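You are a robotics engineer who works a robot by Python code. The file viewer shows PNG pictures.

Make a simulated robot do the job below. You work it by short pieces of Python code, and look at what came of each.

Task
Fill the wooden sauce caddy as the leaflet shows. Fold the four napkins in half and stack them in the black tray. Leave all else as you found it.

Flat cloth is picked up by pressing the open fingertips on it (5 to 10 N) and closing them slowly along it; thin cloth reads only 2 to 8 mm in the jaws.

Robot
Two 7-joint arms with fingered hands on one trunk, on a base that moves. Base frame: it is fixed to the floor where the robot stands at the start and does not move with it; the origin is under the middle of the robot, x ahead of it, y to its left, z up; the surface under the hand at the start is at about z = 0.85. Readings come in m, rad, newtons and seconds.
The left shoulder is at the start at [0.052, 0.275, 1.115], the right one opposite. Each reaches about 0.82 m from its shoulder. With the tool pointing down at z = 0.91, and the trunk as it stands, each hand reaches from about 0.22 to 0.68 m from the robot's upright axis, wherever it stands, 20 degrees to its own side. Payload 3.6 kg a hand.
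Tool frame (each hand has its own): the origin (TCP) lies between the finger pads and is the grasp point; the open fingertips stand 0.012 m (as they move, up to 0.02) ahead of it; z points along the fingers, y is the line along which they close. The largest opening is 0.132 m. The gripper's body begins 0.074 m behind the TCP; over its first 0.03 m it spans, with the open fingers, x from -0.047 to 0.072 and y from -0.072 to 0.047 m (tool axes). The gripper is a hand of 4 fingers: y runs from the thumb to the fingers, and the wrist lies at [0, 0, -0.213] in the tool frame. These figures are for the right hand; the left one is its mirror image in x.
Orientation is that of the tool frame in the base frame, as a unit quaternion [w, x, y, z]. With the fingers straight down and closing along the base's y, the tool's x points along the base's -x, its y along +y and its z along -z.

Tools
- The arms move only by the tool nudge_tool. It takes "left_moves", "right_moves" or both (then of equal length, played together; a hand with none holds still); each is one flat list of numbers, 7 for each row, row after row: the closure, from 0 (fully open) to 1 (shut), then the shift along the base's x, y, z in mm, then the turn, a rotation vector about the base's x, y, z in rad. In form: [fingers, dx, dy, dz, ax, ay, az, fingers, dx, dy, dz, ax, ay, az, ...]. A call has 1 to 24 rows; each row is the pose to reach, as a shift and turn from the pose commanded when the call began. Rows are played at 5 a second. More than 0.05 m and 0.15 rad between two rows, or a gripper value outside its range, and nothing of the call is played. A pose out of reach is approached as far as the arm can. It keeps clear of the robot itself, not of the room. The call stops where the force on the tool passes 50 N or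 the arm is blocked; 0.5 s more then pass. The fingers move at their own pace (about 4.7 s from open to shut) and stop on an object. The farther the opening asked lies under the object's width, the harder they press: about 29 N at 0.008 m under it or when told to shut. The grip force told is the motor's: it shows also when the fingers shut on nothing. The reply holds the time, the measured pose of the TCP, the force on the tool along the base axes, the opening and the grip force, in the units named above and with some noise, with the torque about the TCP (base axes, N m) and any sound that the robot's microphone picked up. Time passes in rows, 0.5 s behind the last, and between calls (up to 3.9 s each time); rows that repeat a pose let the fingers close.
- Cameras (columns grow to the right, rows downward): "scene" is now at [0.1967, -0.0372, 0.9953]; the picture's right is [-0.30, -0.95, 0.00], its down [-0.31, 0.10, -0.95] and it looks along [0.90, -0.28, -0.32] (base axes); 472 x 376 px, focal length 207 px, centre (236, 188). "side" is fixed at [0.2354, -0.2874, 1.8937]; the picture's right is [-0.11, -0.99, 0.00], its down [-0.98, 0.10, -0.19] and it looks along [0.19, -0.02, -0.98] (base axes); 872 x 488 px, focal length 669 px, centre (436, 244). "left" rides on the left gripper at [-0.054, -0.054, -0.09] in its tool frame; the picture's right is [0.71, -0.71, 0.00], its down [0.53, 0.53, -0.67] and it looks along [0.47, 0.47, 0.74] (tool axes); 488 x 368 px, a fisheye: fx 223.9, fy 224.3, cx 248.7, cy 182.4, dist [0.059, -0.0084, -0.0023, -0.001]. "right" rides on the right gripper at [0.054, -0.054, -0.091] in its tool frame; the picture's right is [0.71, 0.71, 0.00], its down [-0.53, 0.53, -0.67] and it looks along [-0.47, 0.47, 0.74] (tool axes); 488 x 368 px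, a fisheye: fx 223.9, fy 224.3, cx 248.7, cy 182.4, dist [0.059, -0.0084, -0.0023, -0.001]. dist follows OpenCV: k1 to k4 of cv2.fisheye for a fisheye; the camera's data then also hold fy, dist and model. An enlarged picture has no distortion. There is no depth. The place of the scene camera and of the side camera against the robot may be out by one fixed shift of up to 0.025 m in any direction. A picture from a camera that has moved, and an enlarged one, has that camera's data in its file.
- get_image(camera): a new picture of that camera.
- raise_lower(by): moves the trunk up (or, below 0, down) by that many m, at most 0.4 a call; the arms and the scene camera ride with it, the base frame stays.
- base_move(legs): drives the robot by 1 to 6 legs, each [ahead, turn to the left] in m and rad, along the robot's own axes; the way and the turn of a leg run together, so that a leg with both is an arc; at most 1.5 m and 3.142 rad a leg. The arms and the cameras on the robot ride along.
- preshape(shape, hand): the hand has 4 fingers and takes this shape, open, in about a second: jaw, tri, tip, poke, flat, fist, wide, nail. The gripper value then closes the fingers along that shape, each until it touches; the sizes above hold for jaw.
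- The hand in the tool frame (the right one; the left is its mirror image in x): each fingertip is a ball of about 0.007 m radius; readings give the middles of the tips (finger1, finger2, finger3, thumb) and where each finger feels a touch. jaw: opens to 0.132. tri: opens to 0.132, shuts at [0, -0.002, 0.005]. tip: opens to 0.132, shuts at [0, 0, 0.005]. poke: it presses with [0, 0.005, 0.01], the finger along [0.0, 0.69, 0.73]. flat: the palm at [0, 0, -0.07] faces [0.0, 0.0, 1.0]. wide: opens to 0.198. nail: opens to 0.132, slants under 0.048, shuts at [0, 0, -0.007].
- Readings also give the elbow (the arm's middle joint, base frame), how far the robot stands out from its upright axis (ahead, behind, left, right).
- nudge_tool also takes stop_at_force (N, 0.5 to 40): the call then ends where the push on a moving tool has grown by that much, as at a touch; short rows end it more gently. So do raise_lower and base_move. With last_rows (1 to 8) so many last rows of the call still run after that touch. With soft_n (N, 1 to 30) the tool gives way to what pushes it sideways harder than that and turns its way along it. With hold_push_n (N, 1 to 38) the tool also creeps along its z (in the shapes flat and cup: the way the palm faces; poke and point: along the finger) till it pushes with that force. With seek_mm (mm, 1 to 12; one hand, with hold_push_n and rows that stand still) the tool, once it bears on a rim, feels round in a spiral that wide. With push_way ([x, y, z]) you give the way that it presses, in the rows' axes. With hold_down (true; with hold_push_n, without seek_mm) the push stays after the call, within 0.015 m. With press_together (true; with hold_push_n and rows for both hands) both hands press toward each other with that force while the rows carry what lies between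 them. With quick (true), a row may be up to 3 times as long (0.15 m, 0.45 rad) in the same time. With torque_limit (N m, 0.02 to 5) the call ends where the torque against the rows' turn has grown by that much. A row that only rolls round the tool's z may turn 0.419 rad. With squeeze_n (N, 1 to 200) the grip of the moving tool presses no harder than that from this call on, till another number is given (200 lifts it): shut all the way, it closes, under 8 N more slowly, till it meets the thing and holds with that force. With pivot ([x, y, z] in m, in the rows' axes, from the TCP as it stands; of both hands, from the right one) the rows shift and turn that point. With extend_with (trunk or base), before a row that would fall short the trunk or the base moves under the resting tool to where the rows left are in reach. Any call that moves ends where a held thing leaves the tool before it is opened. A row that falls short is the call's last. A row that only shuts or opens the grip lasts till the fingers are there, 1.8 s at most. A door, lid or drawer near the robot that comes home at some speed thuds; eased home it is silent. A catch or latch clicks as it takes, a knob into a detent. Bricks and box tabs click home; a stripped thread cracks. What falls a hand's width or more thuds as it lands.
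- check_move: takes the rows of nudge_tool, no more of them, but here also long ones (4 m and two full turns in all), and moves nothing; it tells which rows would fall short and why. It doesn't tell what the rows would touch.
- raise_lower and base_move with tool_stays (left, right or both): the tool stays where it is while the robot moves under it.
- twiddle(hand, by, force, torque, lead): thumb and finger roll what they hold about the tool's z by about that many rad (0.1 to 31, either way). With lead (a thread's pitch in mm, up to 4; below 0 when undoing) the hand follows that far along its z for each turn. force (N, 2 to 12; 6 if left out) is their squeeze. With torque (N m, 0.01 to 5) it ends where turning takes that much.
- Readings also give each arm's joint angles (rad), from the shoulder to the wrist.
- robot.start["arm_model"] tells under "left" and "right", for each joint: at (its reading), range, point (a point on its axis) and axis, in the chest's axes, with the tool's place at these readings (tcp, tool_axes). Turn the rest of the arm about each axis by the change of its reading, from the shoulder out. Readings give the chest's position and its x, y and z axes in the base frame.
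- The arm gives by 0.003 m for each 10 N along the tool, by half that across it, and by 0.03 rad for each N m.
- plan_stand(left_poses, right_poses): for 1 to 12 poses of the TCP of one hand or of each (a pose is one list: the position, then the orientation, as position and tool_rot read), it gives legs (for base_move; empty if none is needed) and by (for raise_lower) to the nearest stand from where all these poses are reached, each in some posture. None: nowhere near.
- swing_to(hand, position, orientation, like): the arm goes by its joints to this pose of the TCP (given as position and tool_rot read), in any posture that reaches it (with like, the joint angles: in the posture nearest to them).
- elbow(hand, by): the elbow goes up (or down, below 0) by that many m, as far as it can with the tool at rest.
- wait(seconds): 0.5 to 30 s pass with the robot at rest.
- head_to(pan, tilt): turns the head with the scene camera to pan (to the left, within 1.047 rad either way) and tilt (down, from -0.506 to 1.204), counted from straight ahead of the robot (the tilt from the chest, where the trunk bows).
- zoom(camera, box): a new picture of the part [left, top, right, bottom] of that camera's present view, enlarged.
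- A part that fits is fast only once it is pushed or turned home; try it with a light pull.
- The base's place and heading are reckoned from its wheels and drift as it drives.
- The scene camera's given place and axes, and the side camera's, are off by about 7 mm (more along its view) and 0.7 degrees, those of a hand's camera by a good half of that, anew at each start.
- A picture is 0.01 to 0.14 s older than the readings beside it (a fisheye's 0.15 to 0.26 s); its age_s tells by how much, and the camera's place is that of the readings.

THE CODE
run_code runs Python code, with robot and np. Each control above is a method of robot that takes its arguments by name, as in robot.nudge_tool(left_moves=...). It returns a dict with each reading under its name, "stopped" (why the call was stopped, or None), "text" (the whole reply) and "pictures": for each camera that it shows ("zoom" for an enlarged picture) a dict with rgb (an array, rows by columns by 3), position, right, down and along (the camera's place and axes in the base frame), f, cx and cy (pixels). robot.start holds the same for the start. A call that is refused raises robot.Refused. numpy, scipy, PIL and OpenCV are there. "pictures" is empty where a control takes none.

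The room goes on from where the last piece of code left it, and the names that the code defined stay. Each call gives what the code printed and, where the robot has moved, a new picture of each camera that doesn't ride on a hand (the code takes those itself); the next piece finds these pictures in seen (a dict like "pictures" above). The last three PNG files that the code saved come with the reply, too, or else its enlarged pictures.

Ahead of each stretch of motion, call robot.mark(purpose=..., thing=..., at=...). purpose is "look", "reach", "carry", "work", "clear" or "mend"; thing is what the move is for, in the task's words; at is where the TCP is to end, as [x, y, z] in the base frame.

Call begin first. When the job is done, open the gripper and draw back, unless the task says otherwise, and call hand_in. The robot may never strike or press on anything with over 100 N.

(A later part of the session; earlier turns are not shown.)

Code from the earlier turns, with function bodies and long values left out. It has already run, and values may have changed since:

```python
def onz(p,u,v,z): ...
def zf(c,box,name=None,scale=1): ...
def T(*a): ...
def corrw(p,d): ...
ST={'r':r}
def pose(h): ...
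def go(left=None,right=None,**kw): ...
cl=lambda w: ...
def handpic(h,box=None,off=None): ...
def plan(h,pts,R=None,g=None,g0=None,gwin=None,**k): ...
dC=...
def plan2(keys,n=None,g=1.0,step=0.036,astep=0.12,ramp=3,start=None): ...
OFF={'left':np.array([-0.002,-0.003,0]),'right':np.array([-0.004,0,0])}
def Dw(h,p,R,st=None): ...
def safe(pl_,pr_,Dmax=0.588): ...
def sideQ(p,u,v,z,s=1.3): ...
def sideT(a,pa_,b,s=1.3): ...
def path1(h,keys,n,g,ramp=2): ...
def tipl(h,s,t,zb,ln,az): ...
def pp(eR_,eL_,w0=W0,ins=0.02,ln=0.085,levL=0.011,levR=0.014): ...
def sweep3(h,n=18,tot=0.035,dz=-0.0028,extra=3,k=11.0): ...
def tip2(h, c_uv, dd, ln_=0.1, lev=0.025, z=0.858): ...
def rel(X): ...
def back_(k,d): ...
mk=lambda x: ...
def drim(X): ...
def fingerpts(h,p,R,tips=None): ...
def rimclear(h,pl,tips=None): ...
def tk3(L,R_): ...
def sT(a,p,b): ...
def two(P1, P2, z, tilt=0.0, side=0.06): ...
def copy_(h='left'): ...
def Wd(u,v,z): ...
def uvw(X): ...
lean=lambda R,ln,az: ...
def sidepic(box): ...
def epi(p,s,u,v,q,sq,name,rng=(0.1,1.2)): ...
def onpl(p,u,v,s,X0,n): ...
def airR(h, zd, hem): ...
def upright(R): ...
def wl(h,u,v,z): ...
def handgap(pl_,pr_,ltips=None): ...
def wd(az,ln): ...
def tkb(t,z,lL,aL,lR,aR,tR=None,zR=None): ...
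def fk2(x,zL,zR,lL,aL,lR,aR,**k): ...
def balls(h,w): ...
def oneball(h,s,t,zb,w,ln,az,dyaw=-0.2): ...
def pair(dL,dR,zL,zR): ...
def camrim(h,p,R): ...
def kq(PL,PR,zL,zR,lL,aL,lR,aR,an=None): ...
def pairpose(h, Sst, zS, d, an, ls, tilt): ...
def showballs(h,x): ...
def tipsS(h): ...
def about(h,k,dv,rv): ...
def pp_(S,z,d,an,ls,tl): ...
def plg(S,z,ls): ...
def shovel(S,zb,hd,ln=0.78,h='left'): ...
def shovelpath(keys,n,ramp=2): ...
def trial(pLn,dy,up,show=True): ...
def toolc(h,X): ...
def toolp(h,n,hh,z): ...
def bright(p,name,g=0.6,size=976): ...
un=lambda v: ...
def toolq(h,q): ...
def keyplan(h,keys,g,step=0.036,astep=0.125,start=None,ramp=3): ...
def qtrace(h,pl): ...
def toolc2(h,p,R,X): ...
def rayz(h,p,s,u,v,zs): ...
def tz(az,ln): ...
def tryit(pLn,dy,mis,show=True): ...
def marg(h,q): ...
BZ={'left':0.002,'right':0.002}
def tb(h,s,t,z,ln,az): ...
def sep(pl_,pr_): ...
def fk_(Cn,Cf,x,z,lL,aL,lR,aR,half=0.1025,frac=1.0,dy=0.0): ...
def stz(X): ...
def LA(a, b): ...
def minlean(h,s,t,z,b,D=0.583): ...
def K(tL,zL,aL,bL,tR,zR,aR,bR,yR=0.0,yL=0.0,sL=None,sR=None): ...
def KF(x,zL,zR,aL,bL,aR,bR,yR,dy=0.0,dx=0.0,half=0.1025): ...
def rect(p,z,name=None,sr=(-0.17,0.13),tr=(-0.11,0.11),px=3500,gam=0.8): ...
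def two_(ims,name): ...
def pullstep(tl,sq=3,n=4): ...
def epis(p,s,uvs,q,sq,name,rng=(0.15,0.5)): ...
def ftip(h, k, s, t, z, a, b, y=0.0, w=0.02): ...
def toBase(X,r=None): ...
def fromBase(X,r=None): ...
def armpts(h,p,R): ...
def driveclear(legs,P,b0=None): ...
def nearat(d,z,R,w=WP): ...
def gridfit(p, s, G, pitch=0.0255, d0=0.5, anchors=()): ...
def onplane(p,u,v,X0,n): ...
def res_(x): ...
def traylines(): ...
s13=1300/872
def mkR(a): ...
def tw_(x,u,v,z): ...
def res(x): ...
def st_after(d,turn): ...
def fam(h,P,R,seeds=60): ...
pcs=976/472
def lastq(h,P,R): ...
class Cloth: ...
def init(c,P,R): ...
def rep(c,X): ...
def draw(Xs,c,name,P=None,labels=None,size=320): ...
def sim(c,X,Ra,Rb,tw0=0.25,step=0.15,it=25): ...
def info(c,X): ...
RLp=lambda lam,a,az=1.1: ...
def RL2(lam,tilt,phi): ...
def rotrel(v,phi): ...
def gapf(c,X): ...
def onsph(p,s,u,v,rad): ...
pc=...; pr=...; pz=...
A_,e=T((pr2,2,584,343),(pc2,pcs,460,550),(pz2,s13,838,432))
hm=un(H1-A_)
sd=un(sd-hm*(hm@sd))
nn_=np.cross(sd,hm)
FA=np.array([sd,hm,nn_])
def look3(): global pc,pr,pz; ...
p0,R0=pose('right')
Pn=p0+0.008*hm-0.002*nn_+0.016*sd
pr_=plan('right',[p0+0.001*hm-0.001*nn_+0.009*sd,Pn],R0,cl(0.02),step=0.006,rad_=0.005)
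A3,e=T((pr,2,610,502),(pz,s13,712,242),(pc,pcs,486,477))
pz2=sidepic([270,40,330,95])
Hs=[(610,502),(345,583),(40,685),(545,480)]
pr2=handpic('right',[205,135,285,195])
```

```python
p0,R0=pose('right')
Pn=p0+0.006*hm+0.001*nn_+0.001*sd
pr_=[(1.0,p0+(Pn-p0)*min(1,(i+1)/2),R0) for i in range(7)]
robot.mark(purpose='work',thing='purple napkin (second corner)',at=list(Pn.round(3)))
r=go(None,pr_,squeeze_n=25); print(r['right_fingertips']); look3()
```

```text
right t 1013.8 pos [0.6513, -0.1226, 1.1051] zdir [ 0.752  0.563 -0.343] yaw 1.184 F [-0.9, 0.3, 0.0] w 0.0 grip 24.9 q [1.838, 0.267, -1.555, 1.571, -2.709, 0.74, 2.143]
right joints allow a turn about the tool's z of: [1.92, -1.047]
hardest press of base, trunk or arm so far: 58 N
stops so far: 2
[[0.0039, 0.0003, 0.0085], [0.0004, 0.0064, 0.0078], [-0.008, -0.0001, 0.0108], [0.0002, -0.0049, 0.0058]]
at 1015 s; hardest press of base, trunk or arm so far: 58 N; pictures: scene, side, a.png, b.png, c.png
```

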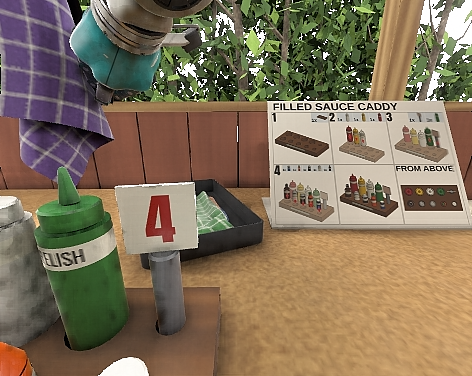

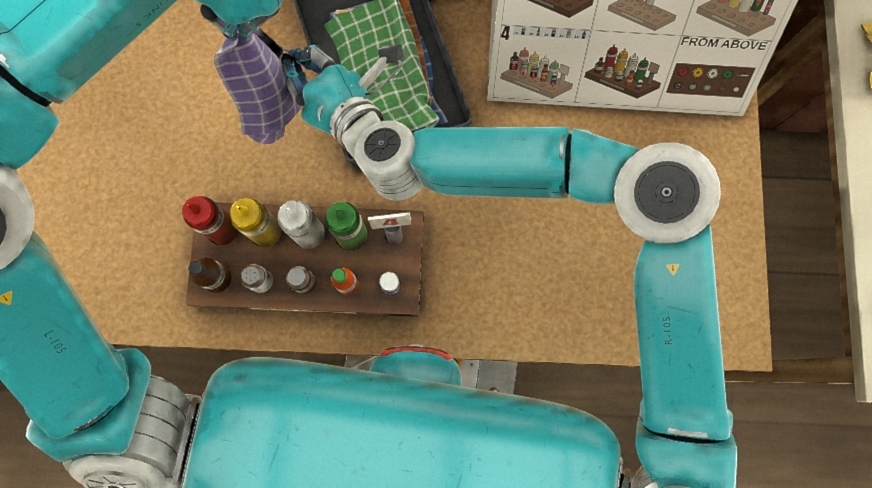

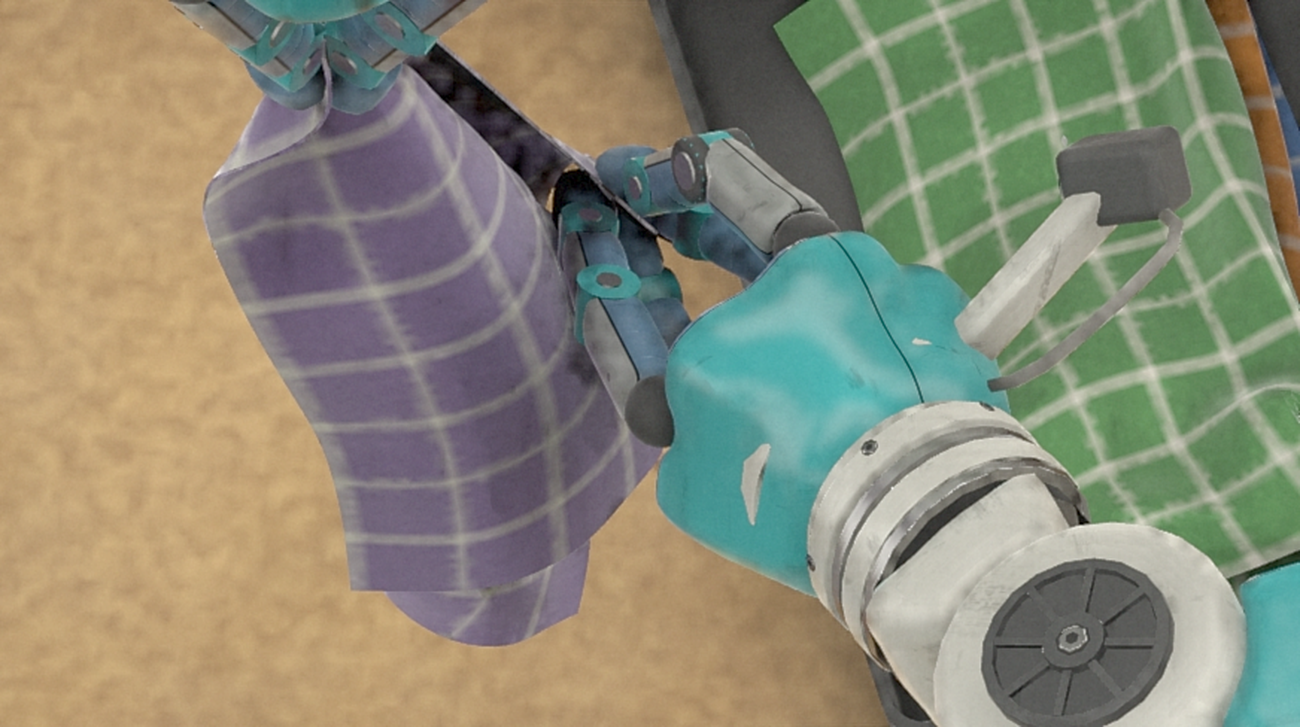

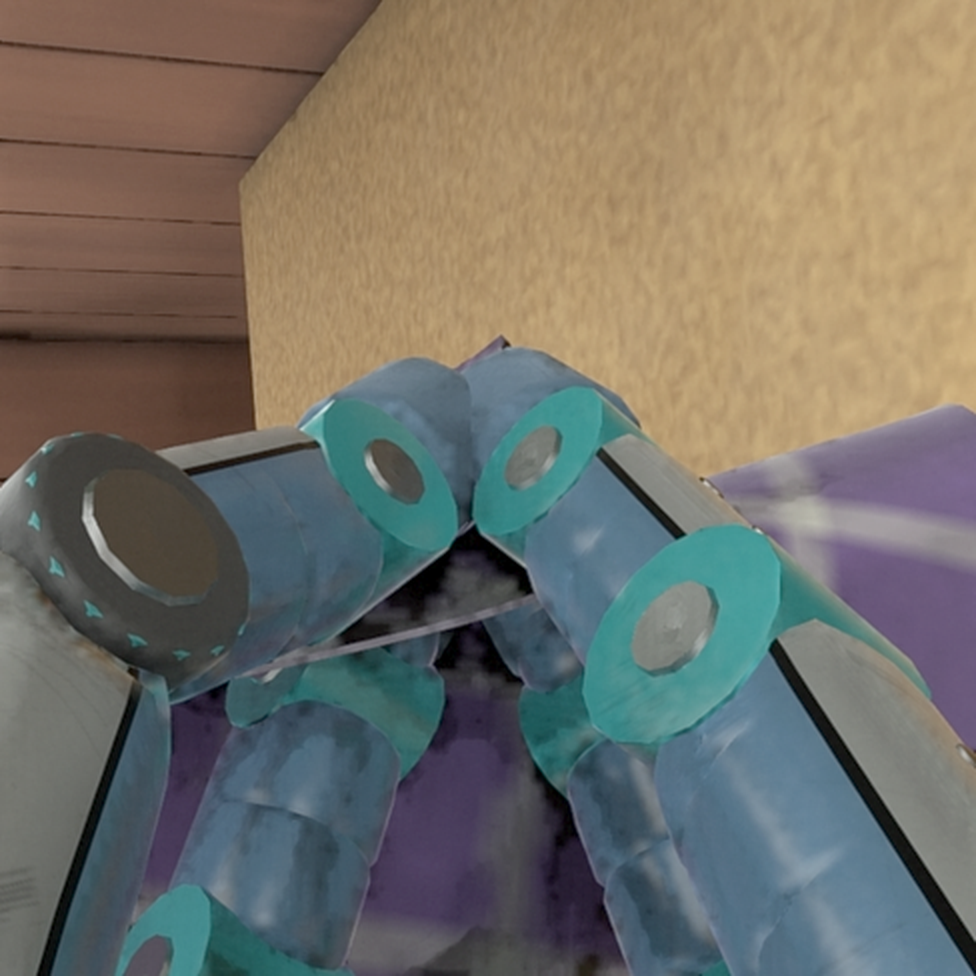

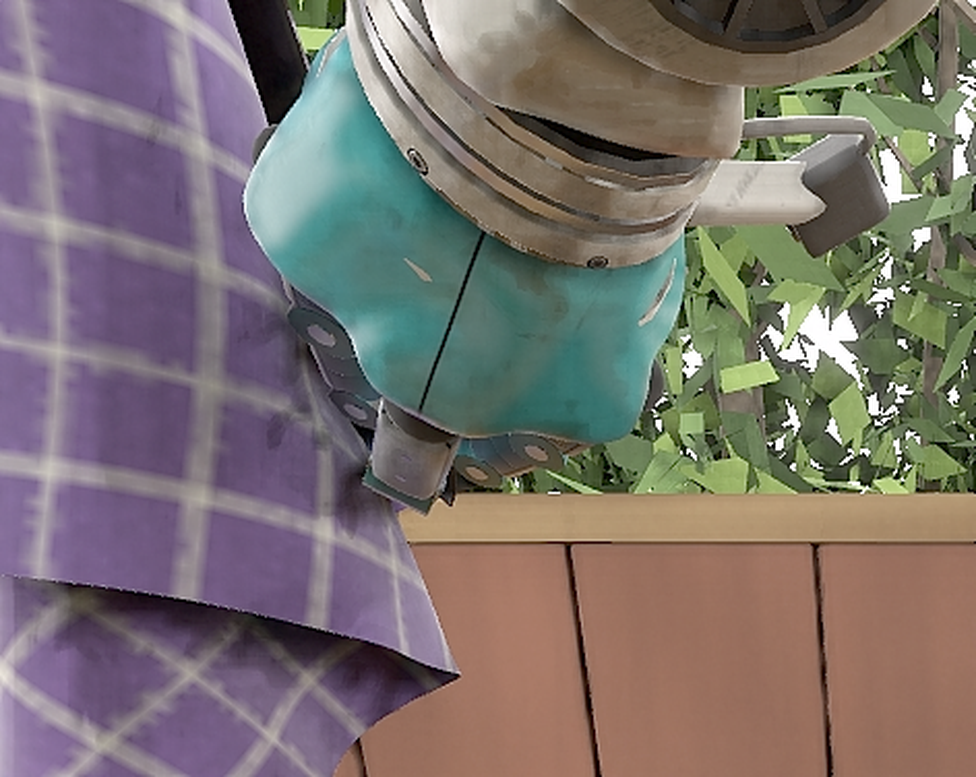

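```python
BZ['right']=0.008; SL=0.096; SR=-0.108
K1=(np.array([0.625,-0.095,1.285]),RL2(0.08,0.18,1.0),np.array([0.652,-0.18,1.135]),airR('right',tz(0.75,1.08),[0.0,0.45,0.88]))
K2=(np.array([0.695,-0.125,1.268]),RL2(0.28,0.2,-0.15),np.array([0.622,-0.215,1.152]),airR('right',tz(0.85,0.88),[0.5,0.45,0.72]))
K3=tb('left',0.02,0.05,1.235,0.48,0.4)+tb('right',-0.162,0.04,1.162,0.72,0.95)
K4=K(0.060,1.150,0.39,-0.05,0.052,1.146,0.34,0.46,0.4)
pa,pb=plan2([K1,K2],step=0.028,astep=0.125); print(len(pa),sep(pa,pb),handgap(pa,pb)); print(qtrace('left',pa)[-1].round(2),qtrace('right',pb)[:,5].round(2)); print(safe(pa,pb))
pa2,pb2=plan2([K3,K4],step=0.028,astep=0.1,start=K2); print(len(pa2),sep(pa2,pb2),handgap(pa2,pb2)); print(qtrace('left',pa+pa2)[-1].round(2),qtrace('right',pb+pb2)[len(pb):,5].round(2),qtrace('right',pb+pb2)[-1].round(2)); print([round(Dw('left',p,R),3) for _,p,R in pa2])
print(K3[0],K3[2],K4[0],K4[2])
```

```text
22 [0.197 0.195 0.192 0.189 0.186 0.183 0.18  0.177 0.174 0.172 0.169 0.167 0.165 0.163 0.162 0.161 0.16  0.159 0.159 0.159 0.159 0.159] [0.105 0.103 0.102 0.101 0.099 0.099 0.099 0.099 0.099 0.099 0.1   0.1   0.101 0.101 0.102 0.102 0.102 0.1   0.098 0.097 0.096 0.095]
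[ 2.3   0.88 -1.81  1.26 -1.15  1.6  -0.46  0.    0.  ] [0.73 0.7  0.67 0.63 0.59 0.55 0.52 0.49 0.46 0.44 0.42 0.41 0.39 0.37 0.34 0.31 0.27 0.23 0.24 0.28 0.31 0.33]
left Dmax 0.52 q2min 0.79 clear [0.307 0.26  0.371 0.33 ] g 1.0 1.0
right Dmax 0.466 q2min 0.27 clear [0.096 0.104 0.191 0.109] g 1.0 1.0
every row is in reach
True
15 [0.16  0.163 0.168 0.172 0.177 0.181 0.186 0.191 0.197 0.199 0.2   0.202 0.203 0.204 0.204] [0.096 0.098 0.1   0.103 0.107 0.11  0.114 0.114 0.111 0.108 0.107 0.103 0.099 0.096 0.095]
[ 1.94  0.61 -1.77  0.66 -1.29  1.38 -1.46  0.    0.  ] [0.32 0.31 0.3  0.31 0.33 0.36 0.41 0.47 0.57 0.68 0.78 0.88 0.97 1.03 1.07] [ 2.    0.31 -1.5   0.97 -0.89  1.07  0.9   0.    0.  ]
[0.521, 0.522, 0.524, 0.527, 0.53, 0.533, 0.538, 0.544, 0.554, 0.561, 0.568, 0.574, 0.58, 0.585, 0.587]
[ 0.7712 -0.1565  1.2421] [ 0.6016 -0.224   1.168 ] [ 0.8418 -0.1248  1.1574] [ 0.6521 -0.1973  1.1527]
at 1015 s; hardest press of base, trunk or arm so far: 58 N; pictures: scene, side
```

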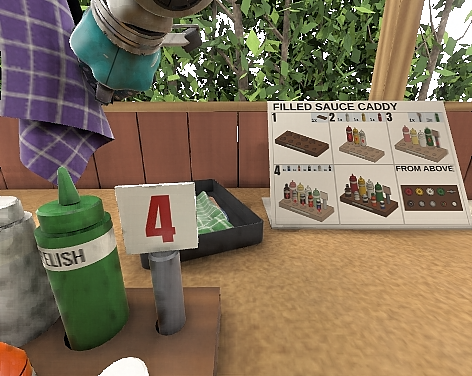

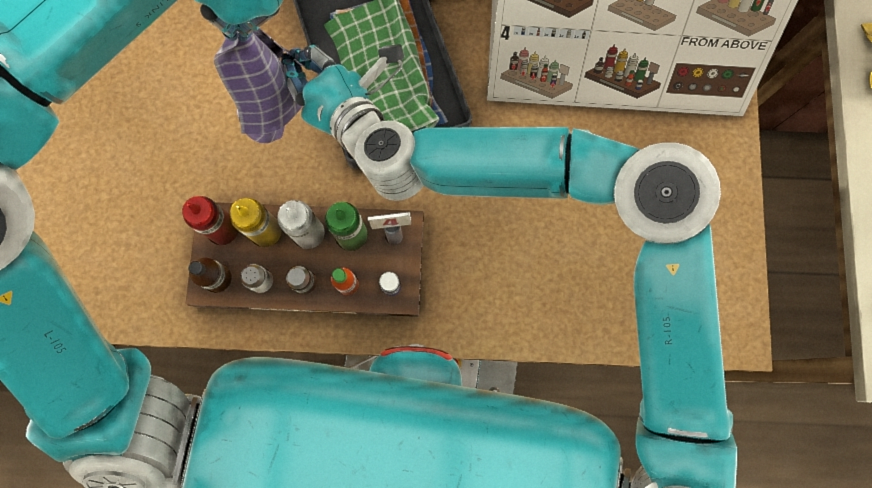

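```python
K2=(np.array([0.695,-0.125,1.268]),RL2(0.28,0.2,-0.15),np.array([0.618,-0.218,1.152]),airR('right',tz(0.75,0.86),[0.5,0.45,0.72]))
pa,pb=plan2([K1,K2],step=0.028,astep=0.125); print(qtrace('right',pb)[:,5].round(2))
if safe(pa,pb):
    robot.mark(purpose='carry',thing='purple napkin',at=list(K2[0].round(3)))
    r=go(pa,pb)
    pr=handpic('right'); pl=handpic('left'); bright(pl,'a.png',0.7); bright(pr,'b.png',0.7)
```

```text
[0.73 0.7  0.66 0.62 0.58 0.54 0.51 0.48 0.46 0.44 0.42 0.41 0.4  0.38 0.37 0.35 0.34 0.33 0.33 0.35 0.37 0.38]
left Dmax 0.52 q2min 0.79 clear [0.307 0.26  0.371 0.33 ] g 1.0 1.0
right Dmax 0.466 q2min 0.27 clear [0.096 0.104 0.191 0.109] g 1.0 1.0
every row is in reach
left t 1019.8 pos [0.6951, -0.126, 1.2682] zdir [ 0.314  0.113 -0.943] yaw 0.198 F [-0.4, 0.1, 0.3] w 0.0 grip 25.2 q [2.29, 0.881, -1.796, 1.257, -1.162, 1.607, -0.459]
right t 1019.8 pos [0.6189, -0.218, 1.1514] zdir [ 0.553  0.516 -0.654] yaw 1.316 F [-0.5, 0.0, -0.9] w 0.0 grip 24.6 q [2.302, 0.546, -1.911, 1.696, -1.504, 0.344, 1.674]
left joints allow a turn about the tool's z of: [2.618, -3.665]
right joints allow a turn about the tool's z of: [3.84, -4.538]
hardest press of base, trunk or arm so far: 58 N
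stops so far: 2
at 1020 s; hardest press of base, trunk or arm so far: 58 N; pictures: scene, side, a.png, b.png
```

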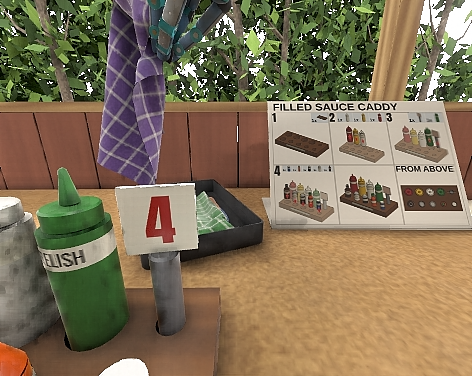

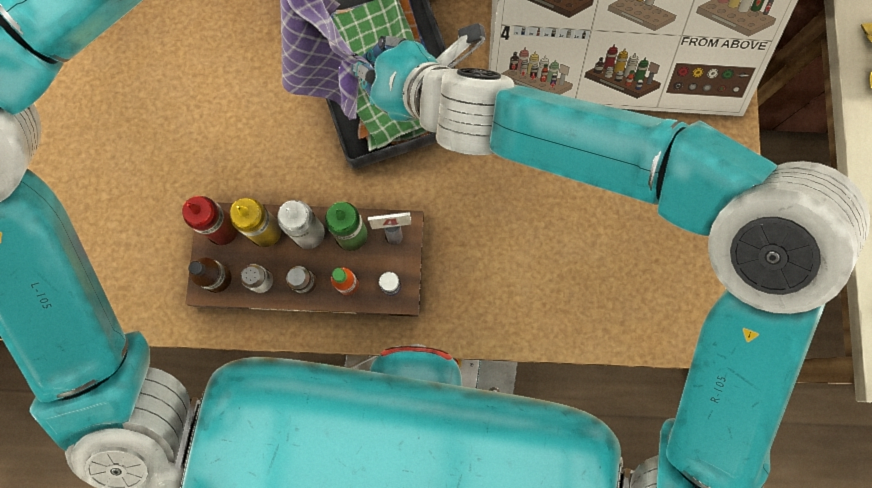

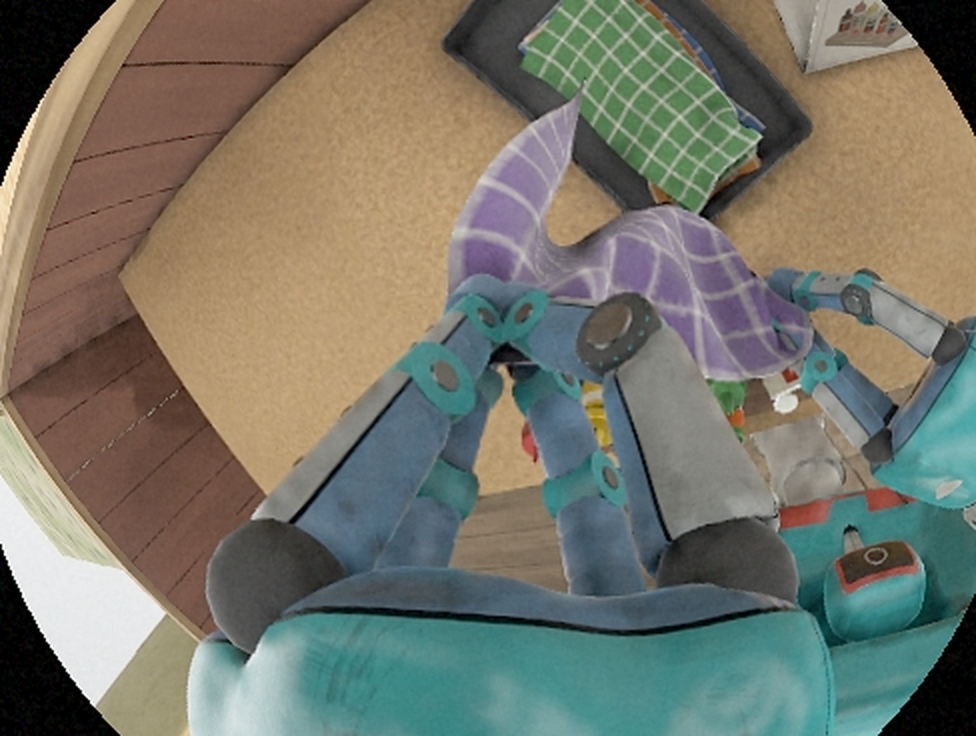

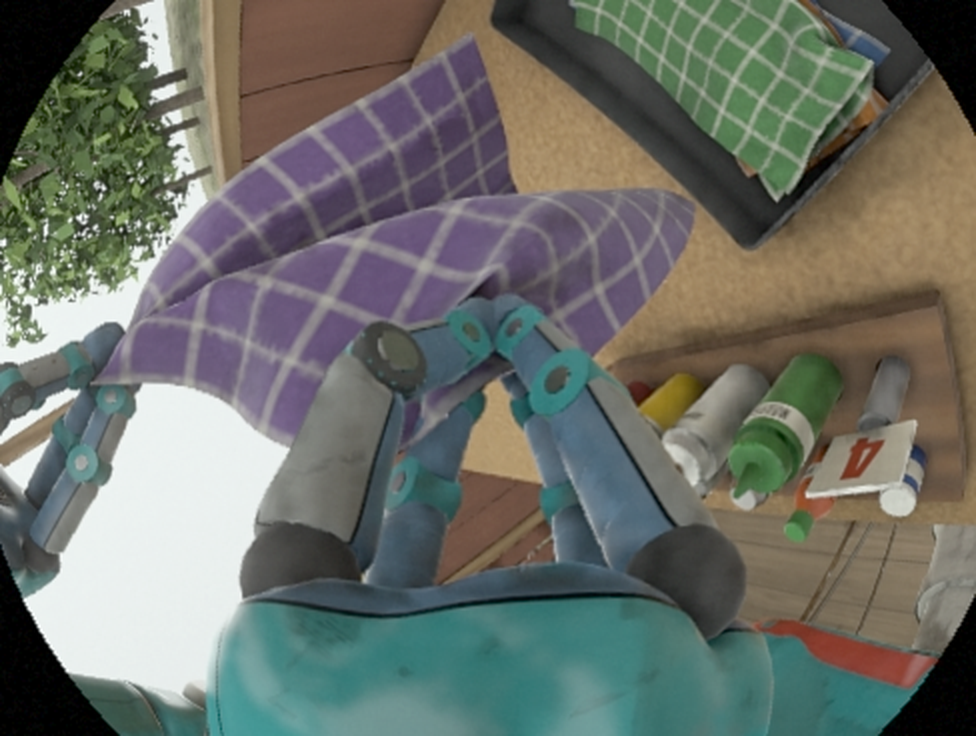

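```python
K3=tb('left',0.02,0.05,1.235,0.48,0.4)+tb('right',-0.162,0.04,1.162,0.72,0.85)
K4=K(0.060,1.146,0.39,-0.05,0.052,1.146,0.34,0.46,0.4)
pa,pb=plan2([K3,K4],step=0.026,astep=0.1); print(len(pa),sep(pa,pb),handgap(pa,pb),qtrace('right',pb)[:,5].round(2))
if safe(pa,pb,0.589):
    robot.mark(purpose='carry',thing='purple napkin',at=list(K4[0].round(3)))
    r=go(pa,pb); r=robot.wait(seconds=1.0); ST['r']=r; print(r['left_force'],r['right_force'])
    pr=handpic('right'); pl=handpic('left'); pc=corrw(zf('scene',[100,20,280,250]),dC); bright(pl,'a.png',0.7); bright(pr,'b.png',0.7); bright(pc,'c.png',0.7)
```

```text
15 [0.164 0.167 0.171 0.175 0.18  0.184 0.188 0.193 0.197 0.199 0.2   0.201 0.203 0.204 0.204] [0.098 0.1   0.103 0.106 0.109 0.113 0.117 0.116 0.111 0.108 0.106 0.102 0.097 0.094 0.093] [0.34 0.33 0.34 0.36 0.38 0.41 0.44 0.5  0.6  0.69 0.79 0.89 0.98 1.04 1.07]
left Dmax 0.586 q2min 0.61 clear [0.316 0.285 0.386 0.225] g 1.0 1.0
right Dmax 0.559 q2min 0.31 clear [0.159 0.14  0.214 0.228] g 1.0 1.0
every row is in reach
left t 1025.3 pos [0.8417, -0.1247, 1.1537] zdir [ 0.381  0.065 -0.922] yaw -0.458 F [-2.5, -0.6, 0.8] w 0.0 grip 25.1 q [1.925, 0.621, -1.731, 0.689, -1.328, 1.382, -1.442]
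right t 1025.3 pos [0.6515, -0.1976, 1.1527] zdir [ 0.181  0.513 -0.839] yaw 1.439 F [1.4, 0.2, -1.1] w 0.0 grip 25.5 q [1.986, 0.311, -1.466, 0.979, -0.922, 1.079, 0.911]
left joints allow a turn about the tool's z of: [1.571, -4.538]
right joints allow a turn about the tool's z of: [2.443, -4.014]
hardest press of base, trunk or arm so far: 58 N
stops so far: 2
[-2.5, -0.6, 0.5] [1.5, 0.3, -1.1]
at 1027 s; hardest press of base, trunk or arm so far: 58 N; pictures: scene, side, a.png, b.png, c.png
```

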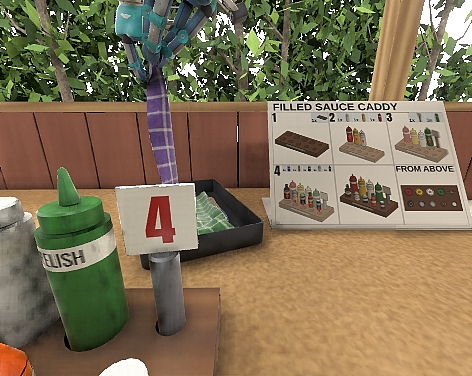

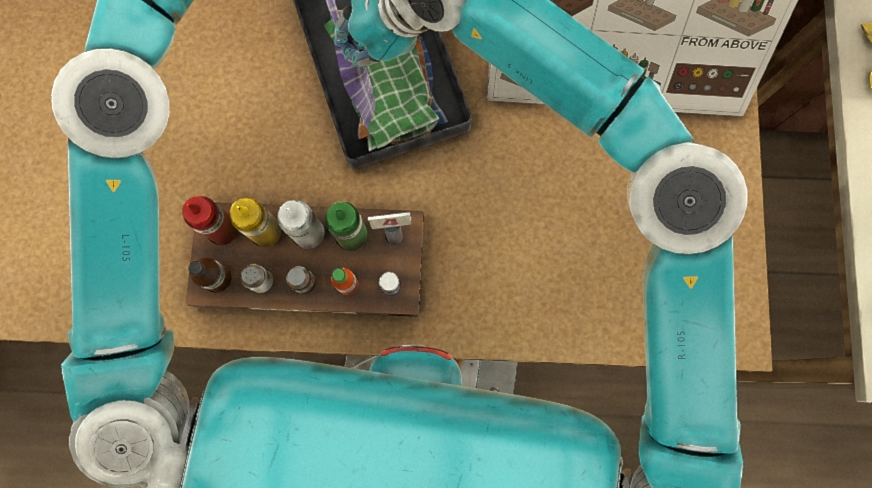

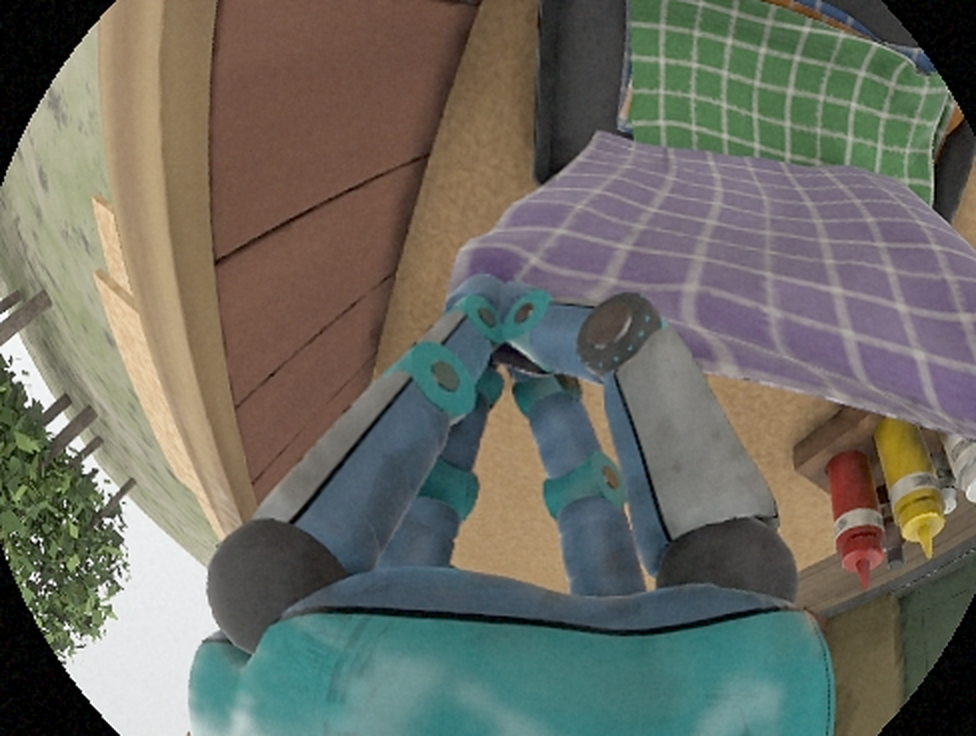

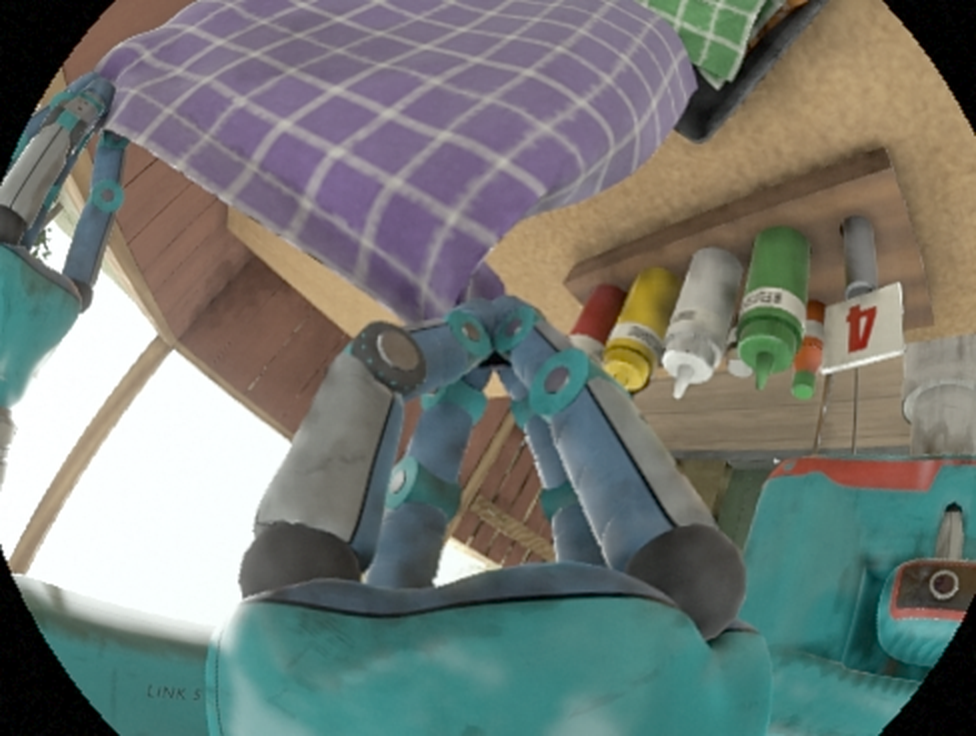

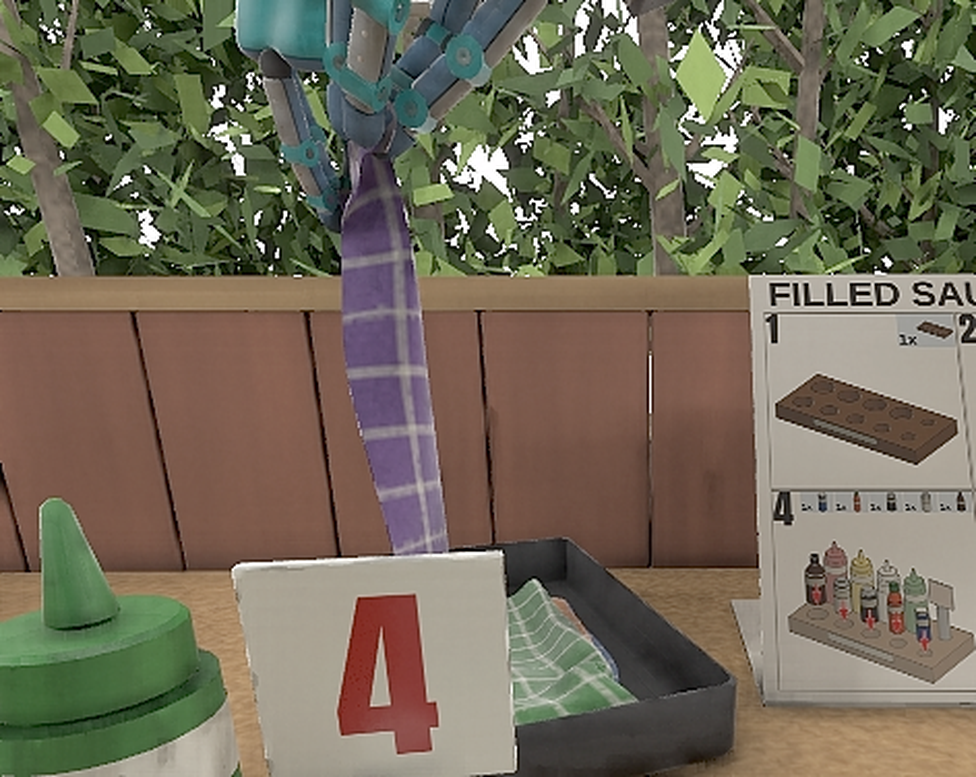

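```python
pl=handpic('left',[270,20,485,150]); pr=handpic('right',[230,0,400,120]); pz=sidepic([300,0,480,180])
bright(pl,'a.png',0.7); bright(pr,'b.png',0.7); bright(pz,'c.png',0.7,1300)
for h in('left','right'):
    p,R=pose(h); print(h,stz(p+R.apply([0,0,BZ[h]])+OFF[h]))
```

```text
left [0.096 0.061 1.146]
right [-0.109  0.052  1.146]
at 1027 s; hardest press of base, trunk or arm so far: 58 N; pictures: a.png, b.png, c.png
```

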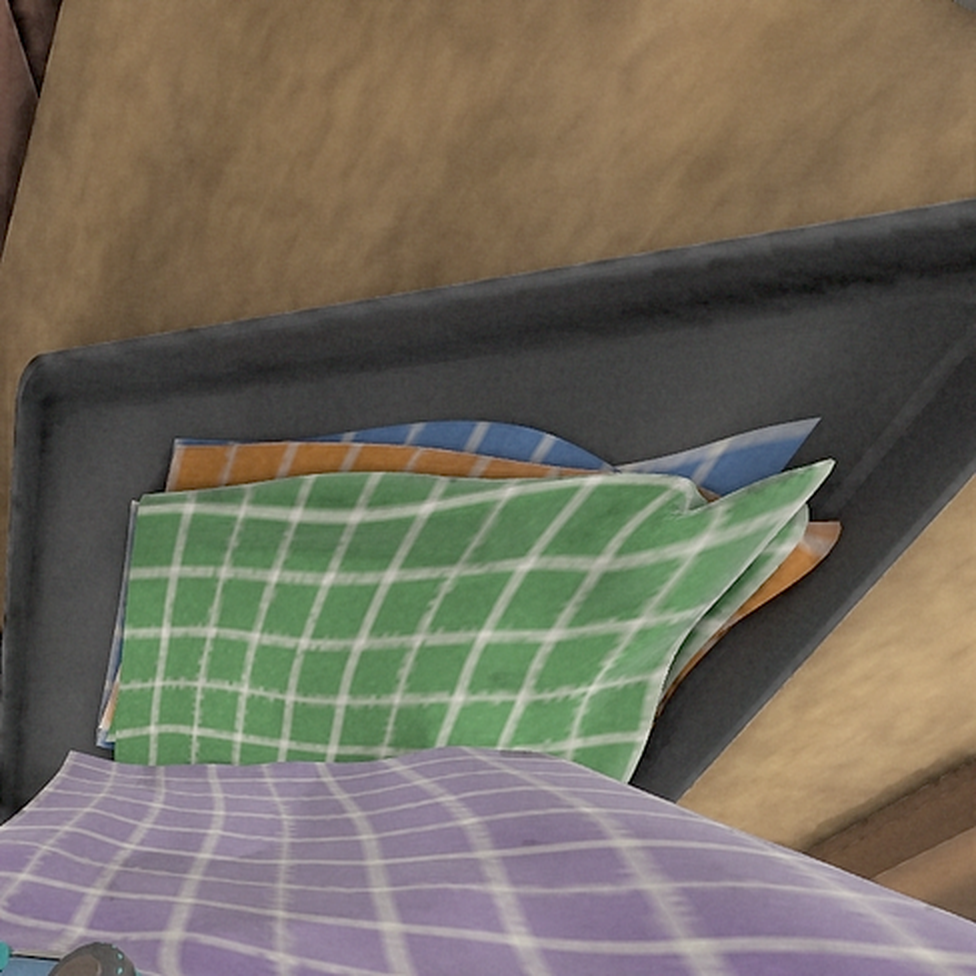

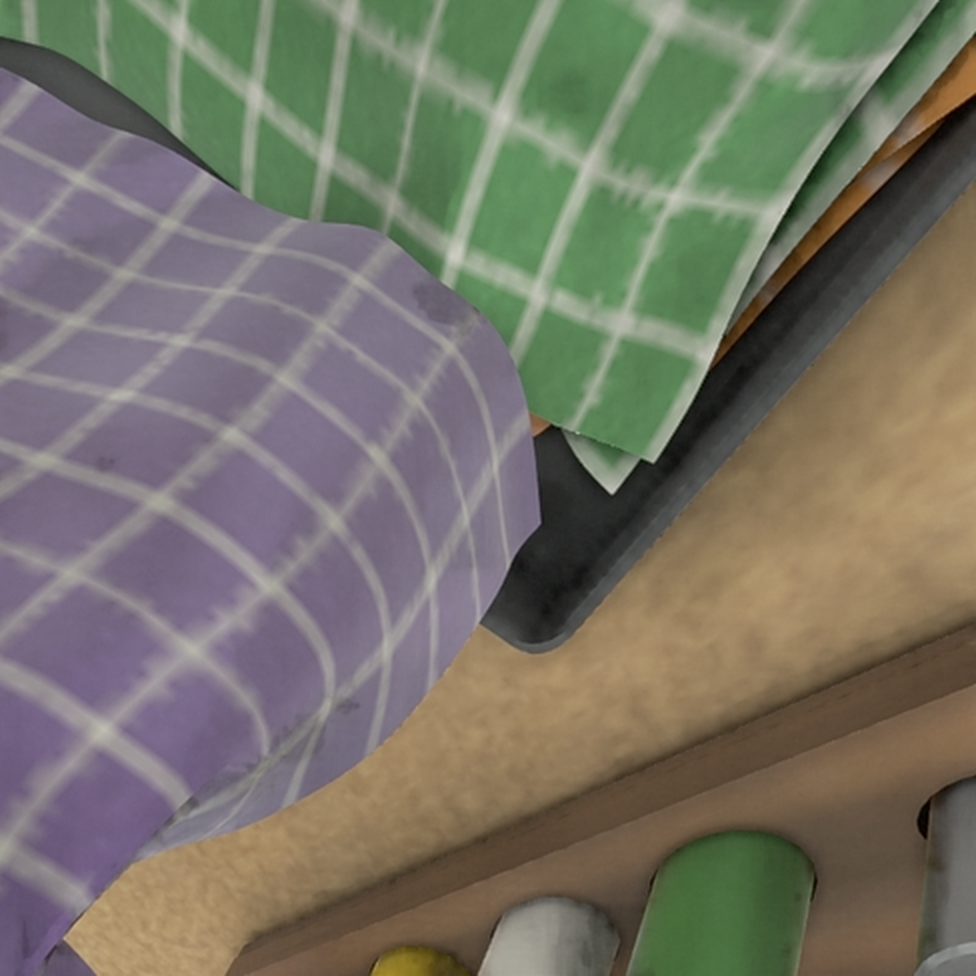

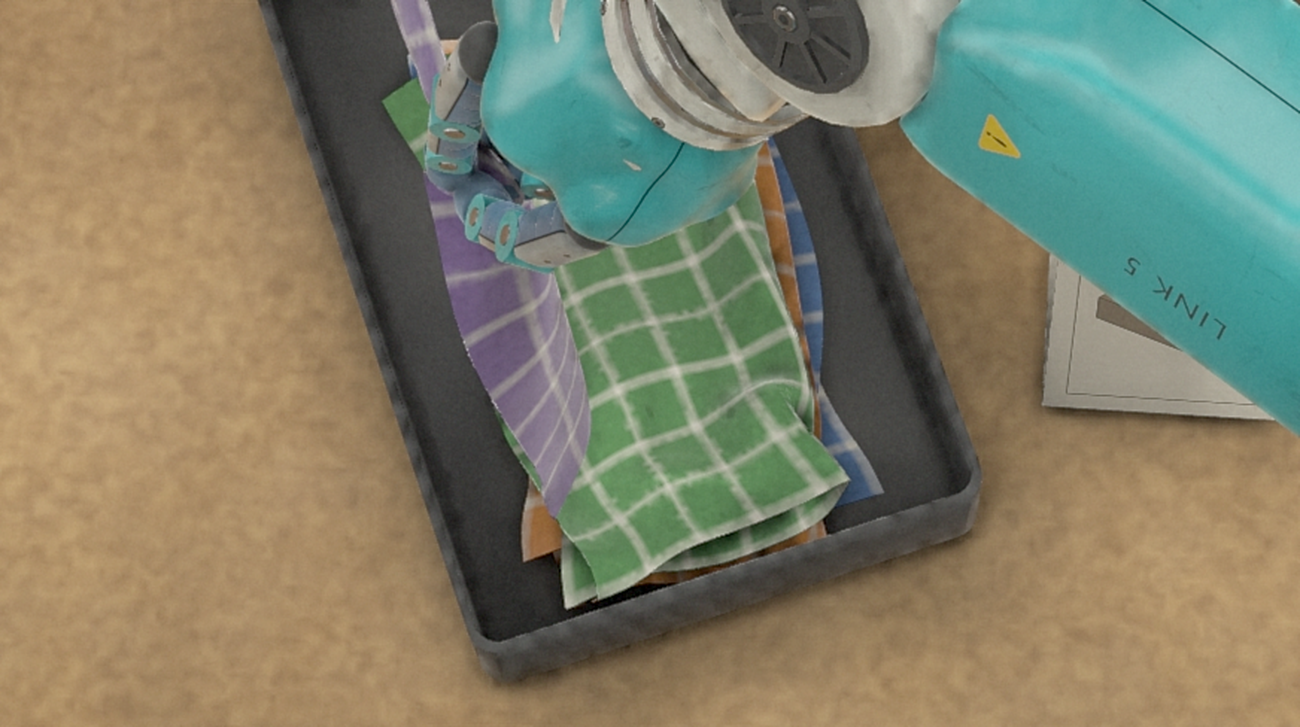

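```python
XD,e=T((pr,2,541,523),(pz,s13,556,518)); print('D',stz(XD),e)
for k,a,b in ((3,(390,240),(465,748)),(4,(300,222),(392,757)),(5,(208,178),(325,762)),(6,(125,135),(272,766)),(7,(35,80),(218,765))):
    X,e=T((pr,2,*a),(pl,2,*b)); print(k,stz(X),e)
for z in (0.91,0.915,0.92,0.925): print('C',stz(onz(pl,72/2,751/2,z)),'9',stz(onz(pl,112/2,765/2,z)),'8',stz(onz(pl,163/2,766/2,z)),'D',stz(onz(pr,541/2,523/2,z)))
print('green corners',stz(T((pr,2,655,462),(pz,s13,597,599))[0]),stz(T((pr,2,612,493),(pz,s13,566,608))[0]),stz(T((pl,2,833,459),(pz,s13,848,481))[0]),stz(T((pl,2,820,418),(pz,s13,883,492))[0]))
for a,b in (((455,262),(568,745)),((325,160),(445,748)),((500,120),(597,695)),((660,28),(690,618))):
    X,e=T((pr,2,*a),(pl,2,*b)); print(stz(X),e)
```

```text
D [-0.13   0.06   0.925] [1.1 1.1]
3 [-0.061  0.033  0.925] [0.7 0.7]
4 [-0.038  0.04   0.919] [1.8 1.8]
5 [-0.013  0.045  0.917] [1.6 1.6]
6 [0.01  0.048 0.917] [0.9 0.9]
7 [0.036 0.05  0.918] [0.8 0.8]
C [0.117 0.049 0.91 ] 9 [0.092 0.055 0.91 ] 8 [0.064 0.053 0.91 ] D [-0.13   0.067  0.91 ]
C [0.116 0.048 0.915] 9 [0.092 0.054 0.915] 8 [0.064 0.052 0.915] D [-0.13   0.065  0.915]
C [0.115 0.048 0.92 ] 9 [0.091 0.053 0.92 ] 8 [0.064 0.051 0.92 ] D [-0.129  0.063  0.92 ]
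C [0.114 0.047 0.925] 9 [0.09  0.052 0.925] 8 [0.064 0.05  0.925] D [-0.129  0.06   0.925]
green corners [-0.148  0.053  0.879] [-0.145  0.066  0.873] [-0.133 -0.056  0.876] [-0.133 -0.07   0.853]
[-0.08   0.024  0.951] [2. 2.]
[-0.046  0.027  0.943] [3.6 3.6]
[-0.076  0.006  0.954] [3.9 3.9]
[-0.092 -0.013  0.944] [1.2 1.2]
at 1027 s; hardest press of base, trunk or arm so far: 58 N; pictures: none, as the robot has not moved
```

```python
SL=0.089; SR=-0.111
ks=[K(.061,1.098,.38,-.05,.053,1.100,.32,.42,.4),K(.039,1.078,.41,-.12,.030,1.080,.28,.33,.42),K(-.013,1.036,.45,-.28,-.025,1.038,.27,.08,.5,sL=.088,sR=-.110)]
pa,pb=plan2(ks,step=0.012,astep=0.08); print(len(pa),sep(pa,pb),handgap(pa,pb).min())
if safe(pa,pb):
    robot.mark(purpose='work',thing='purple napkin (lay lower half)',at=list(ks[-1][0].round(3)))
    r=go(pa,pb)
    pr=handpic('right'); pl=handpic('left'); pz=sidepic([300,0,480,180]); bright(pl,'a.png',0.7); bright(pr,'b.png',0.7); bright(pz,'c.png',0.7,1300)
```

```text
15 [0.205 0.204 0.203 0.201 0.2   0.2   0.2   0.2   0.2   0.2   0.2   0.199 0.199 0.199 0.198] 0.062
left Dmax 0.584 q2min 0.61 clear [0.274 0.29  0.347 0.176] g 1.0 1.0
right Dmax 0.559 q2min 0.25 clear [0.164 0.144 0.246 0.223] g 1.0 1.0
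every row is in reach
left t 1030.5 pos [0.8536, -0.1951, 1.0426] zdir [ 0.486 -0.133 -0.864] yaw -0.464 F [-0.9, 0.2, 0.2] w 0.0 grip 24.7 q [1.778, 0.614, -1.766, 0.922, -1.4, 0.955, -1.175]
right t 1030.5 pos [0.6723, -0.269, 1.0457] zdir [ 0.232  0.149 -0.961] yaw 1.554 F [-0.1, 0.0, -0.3] w 0.0 grip 25.1 q [1.96, 0.255, -1.696, 1.0, -1.117, 1.124, 0.866]
left joints allow a turn about the tool's z of: [1.745, -4.363]
right joints allow a turn about the tool's z of: [2.269, -3.84]
hardest press of base, trunk or arm so far: 58 N
stops so far: 2
at 1031 s; hardest press of base, trunk or arm so far: 58 N; pictures: scene, side, a.png, b.png, c.png
```

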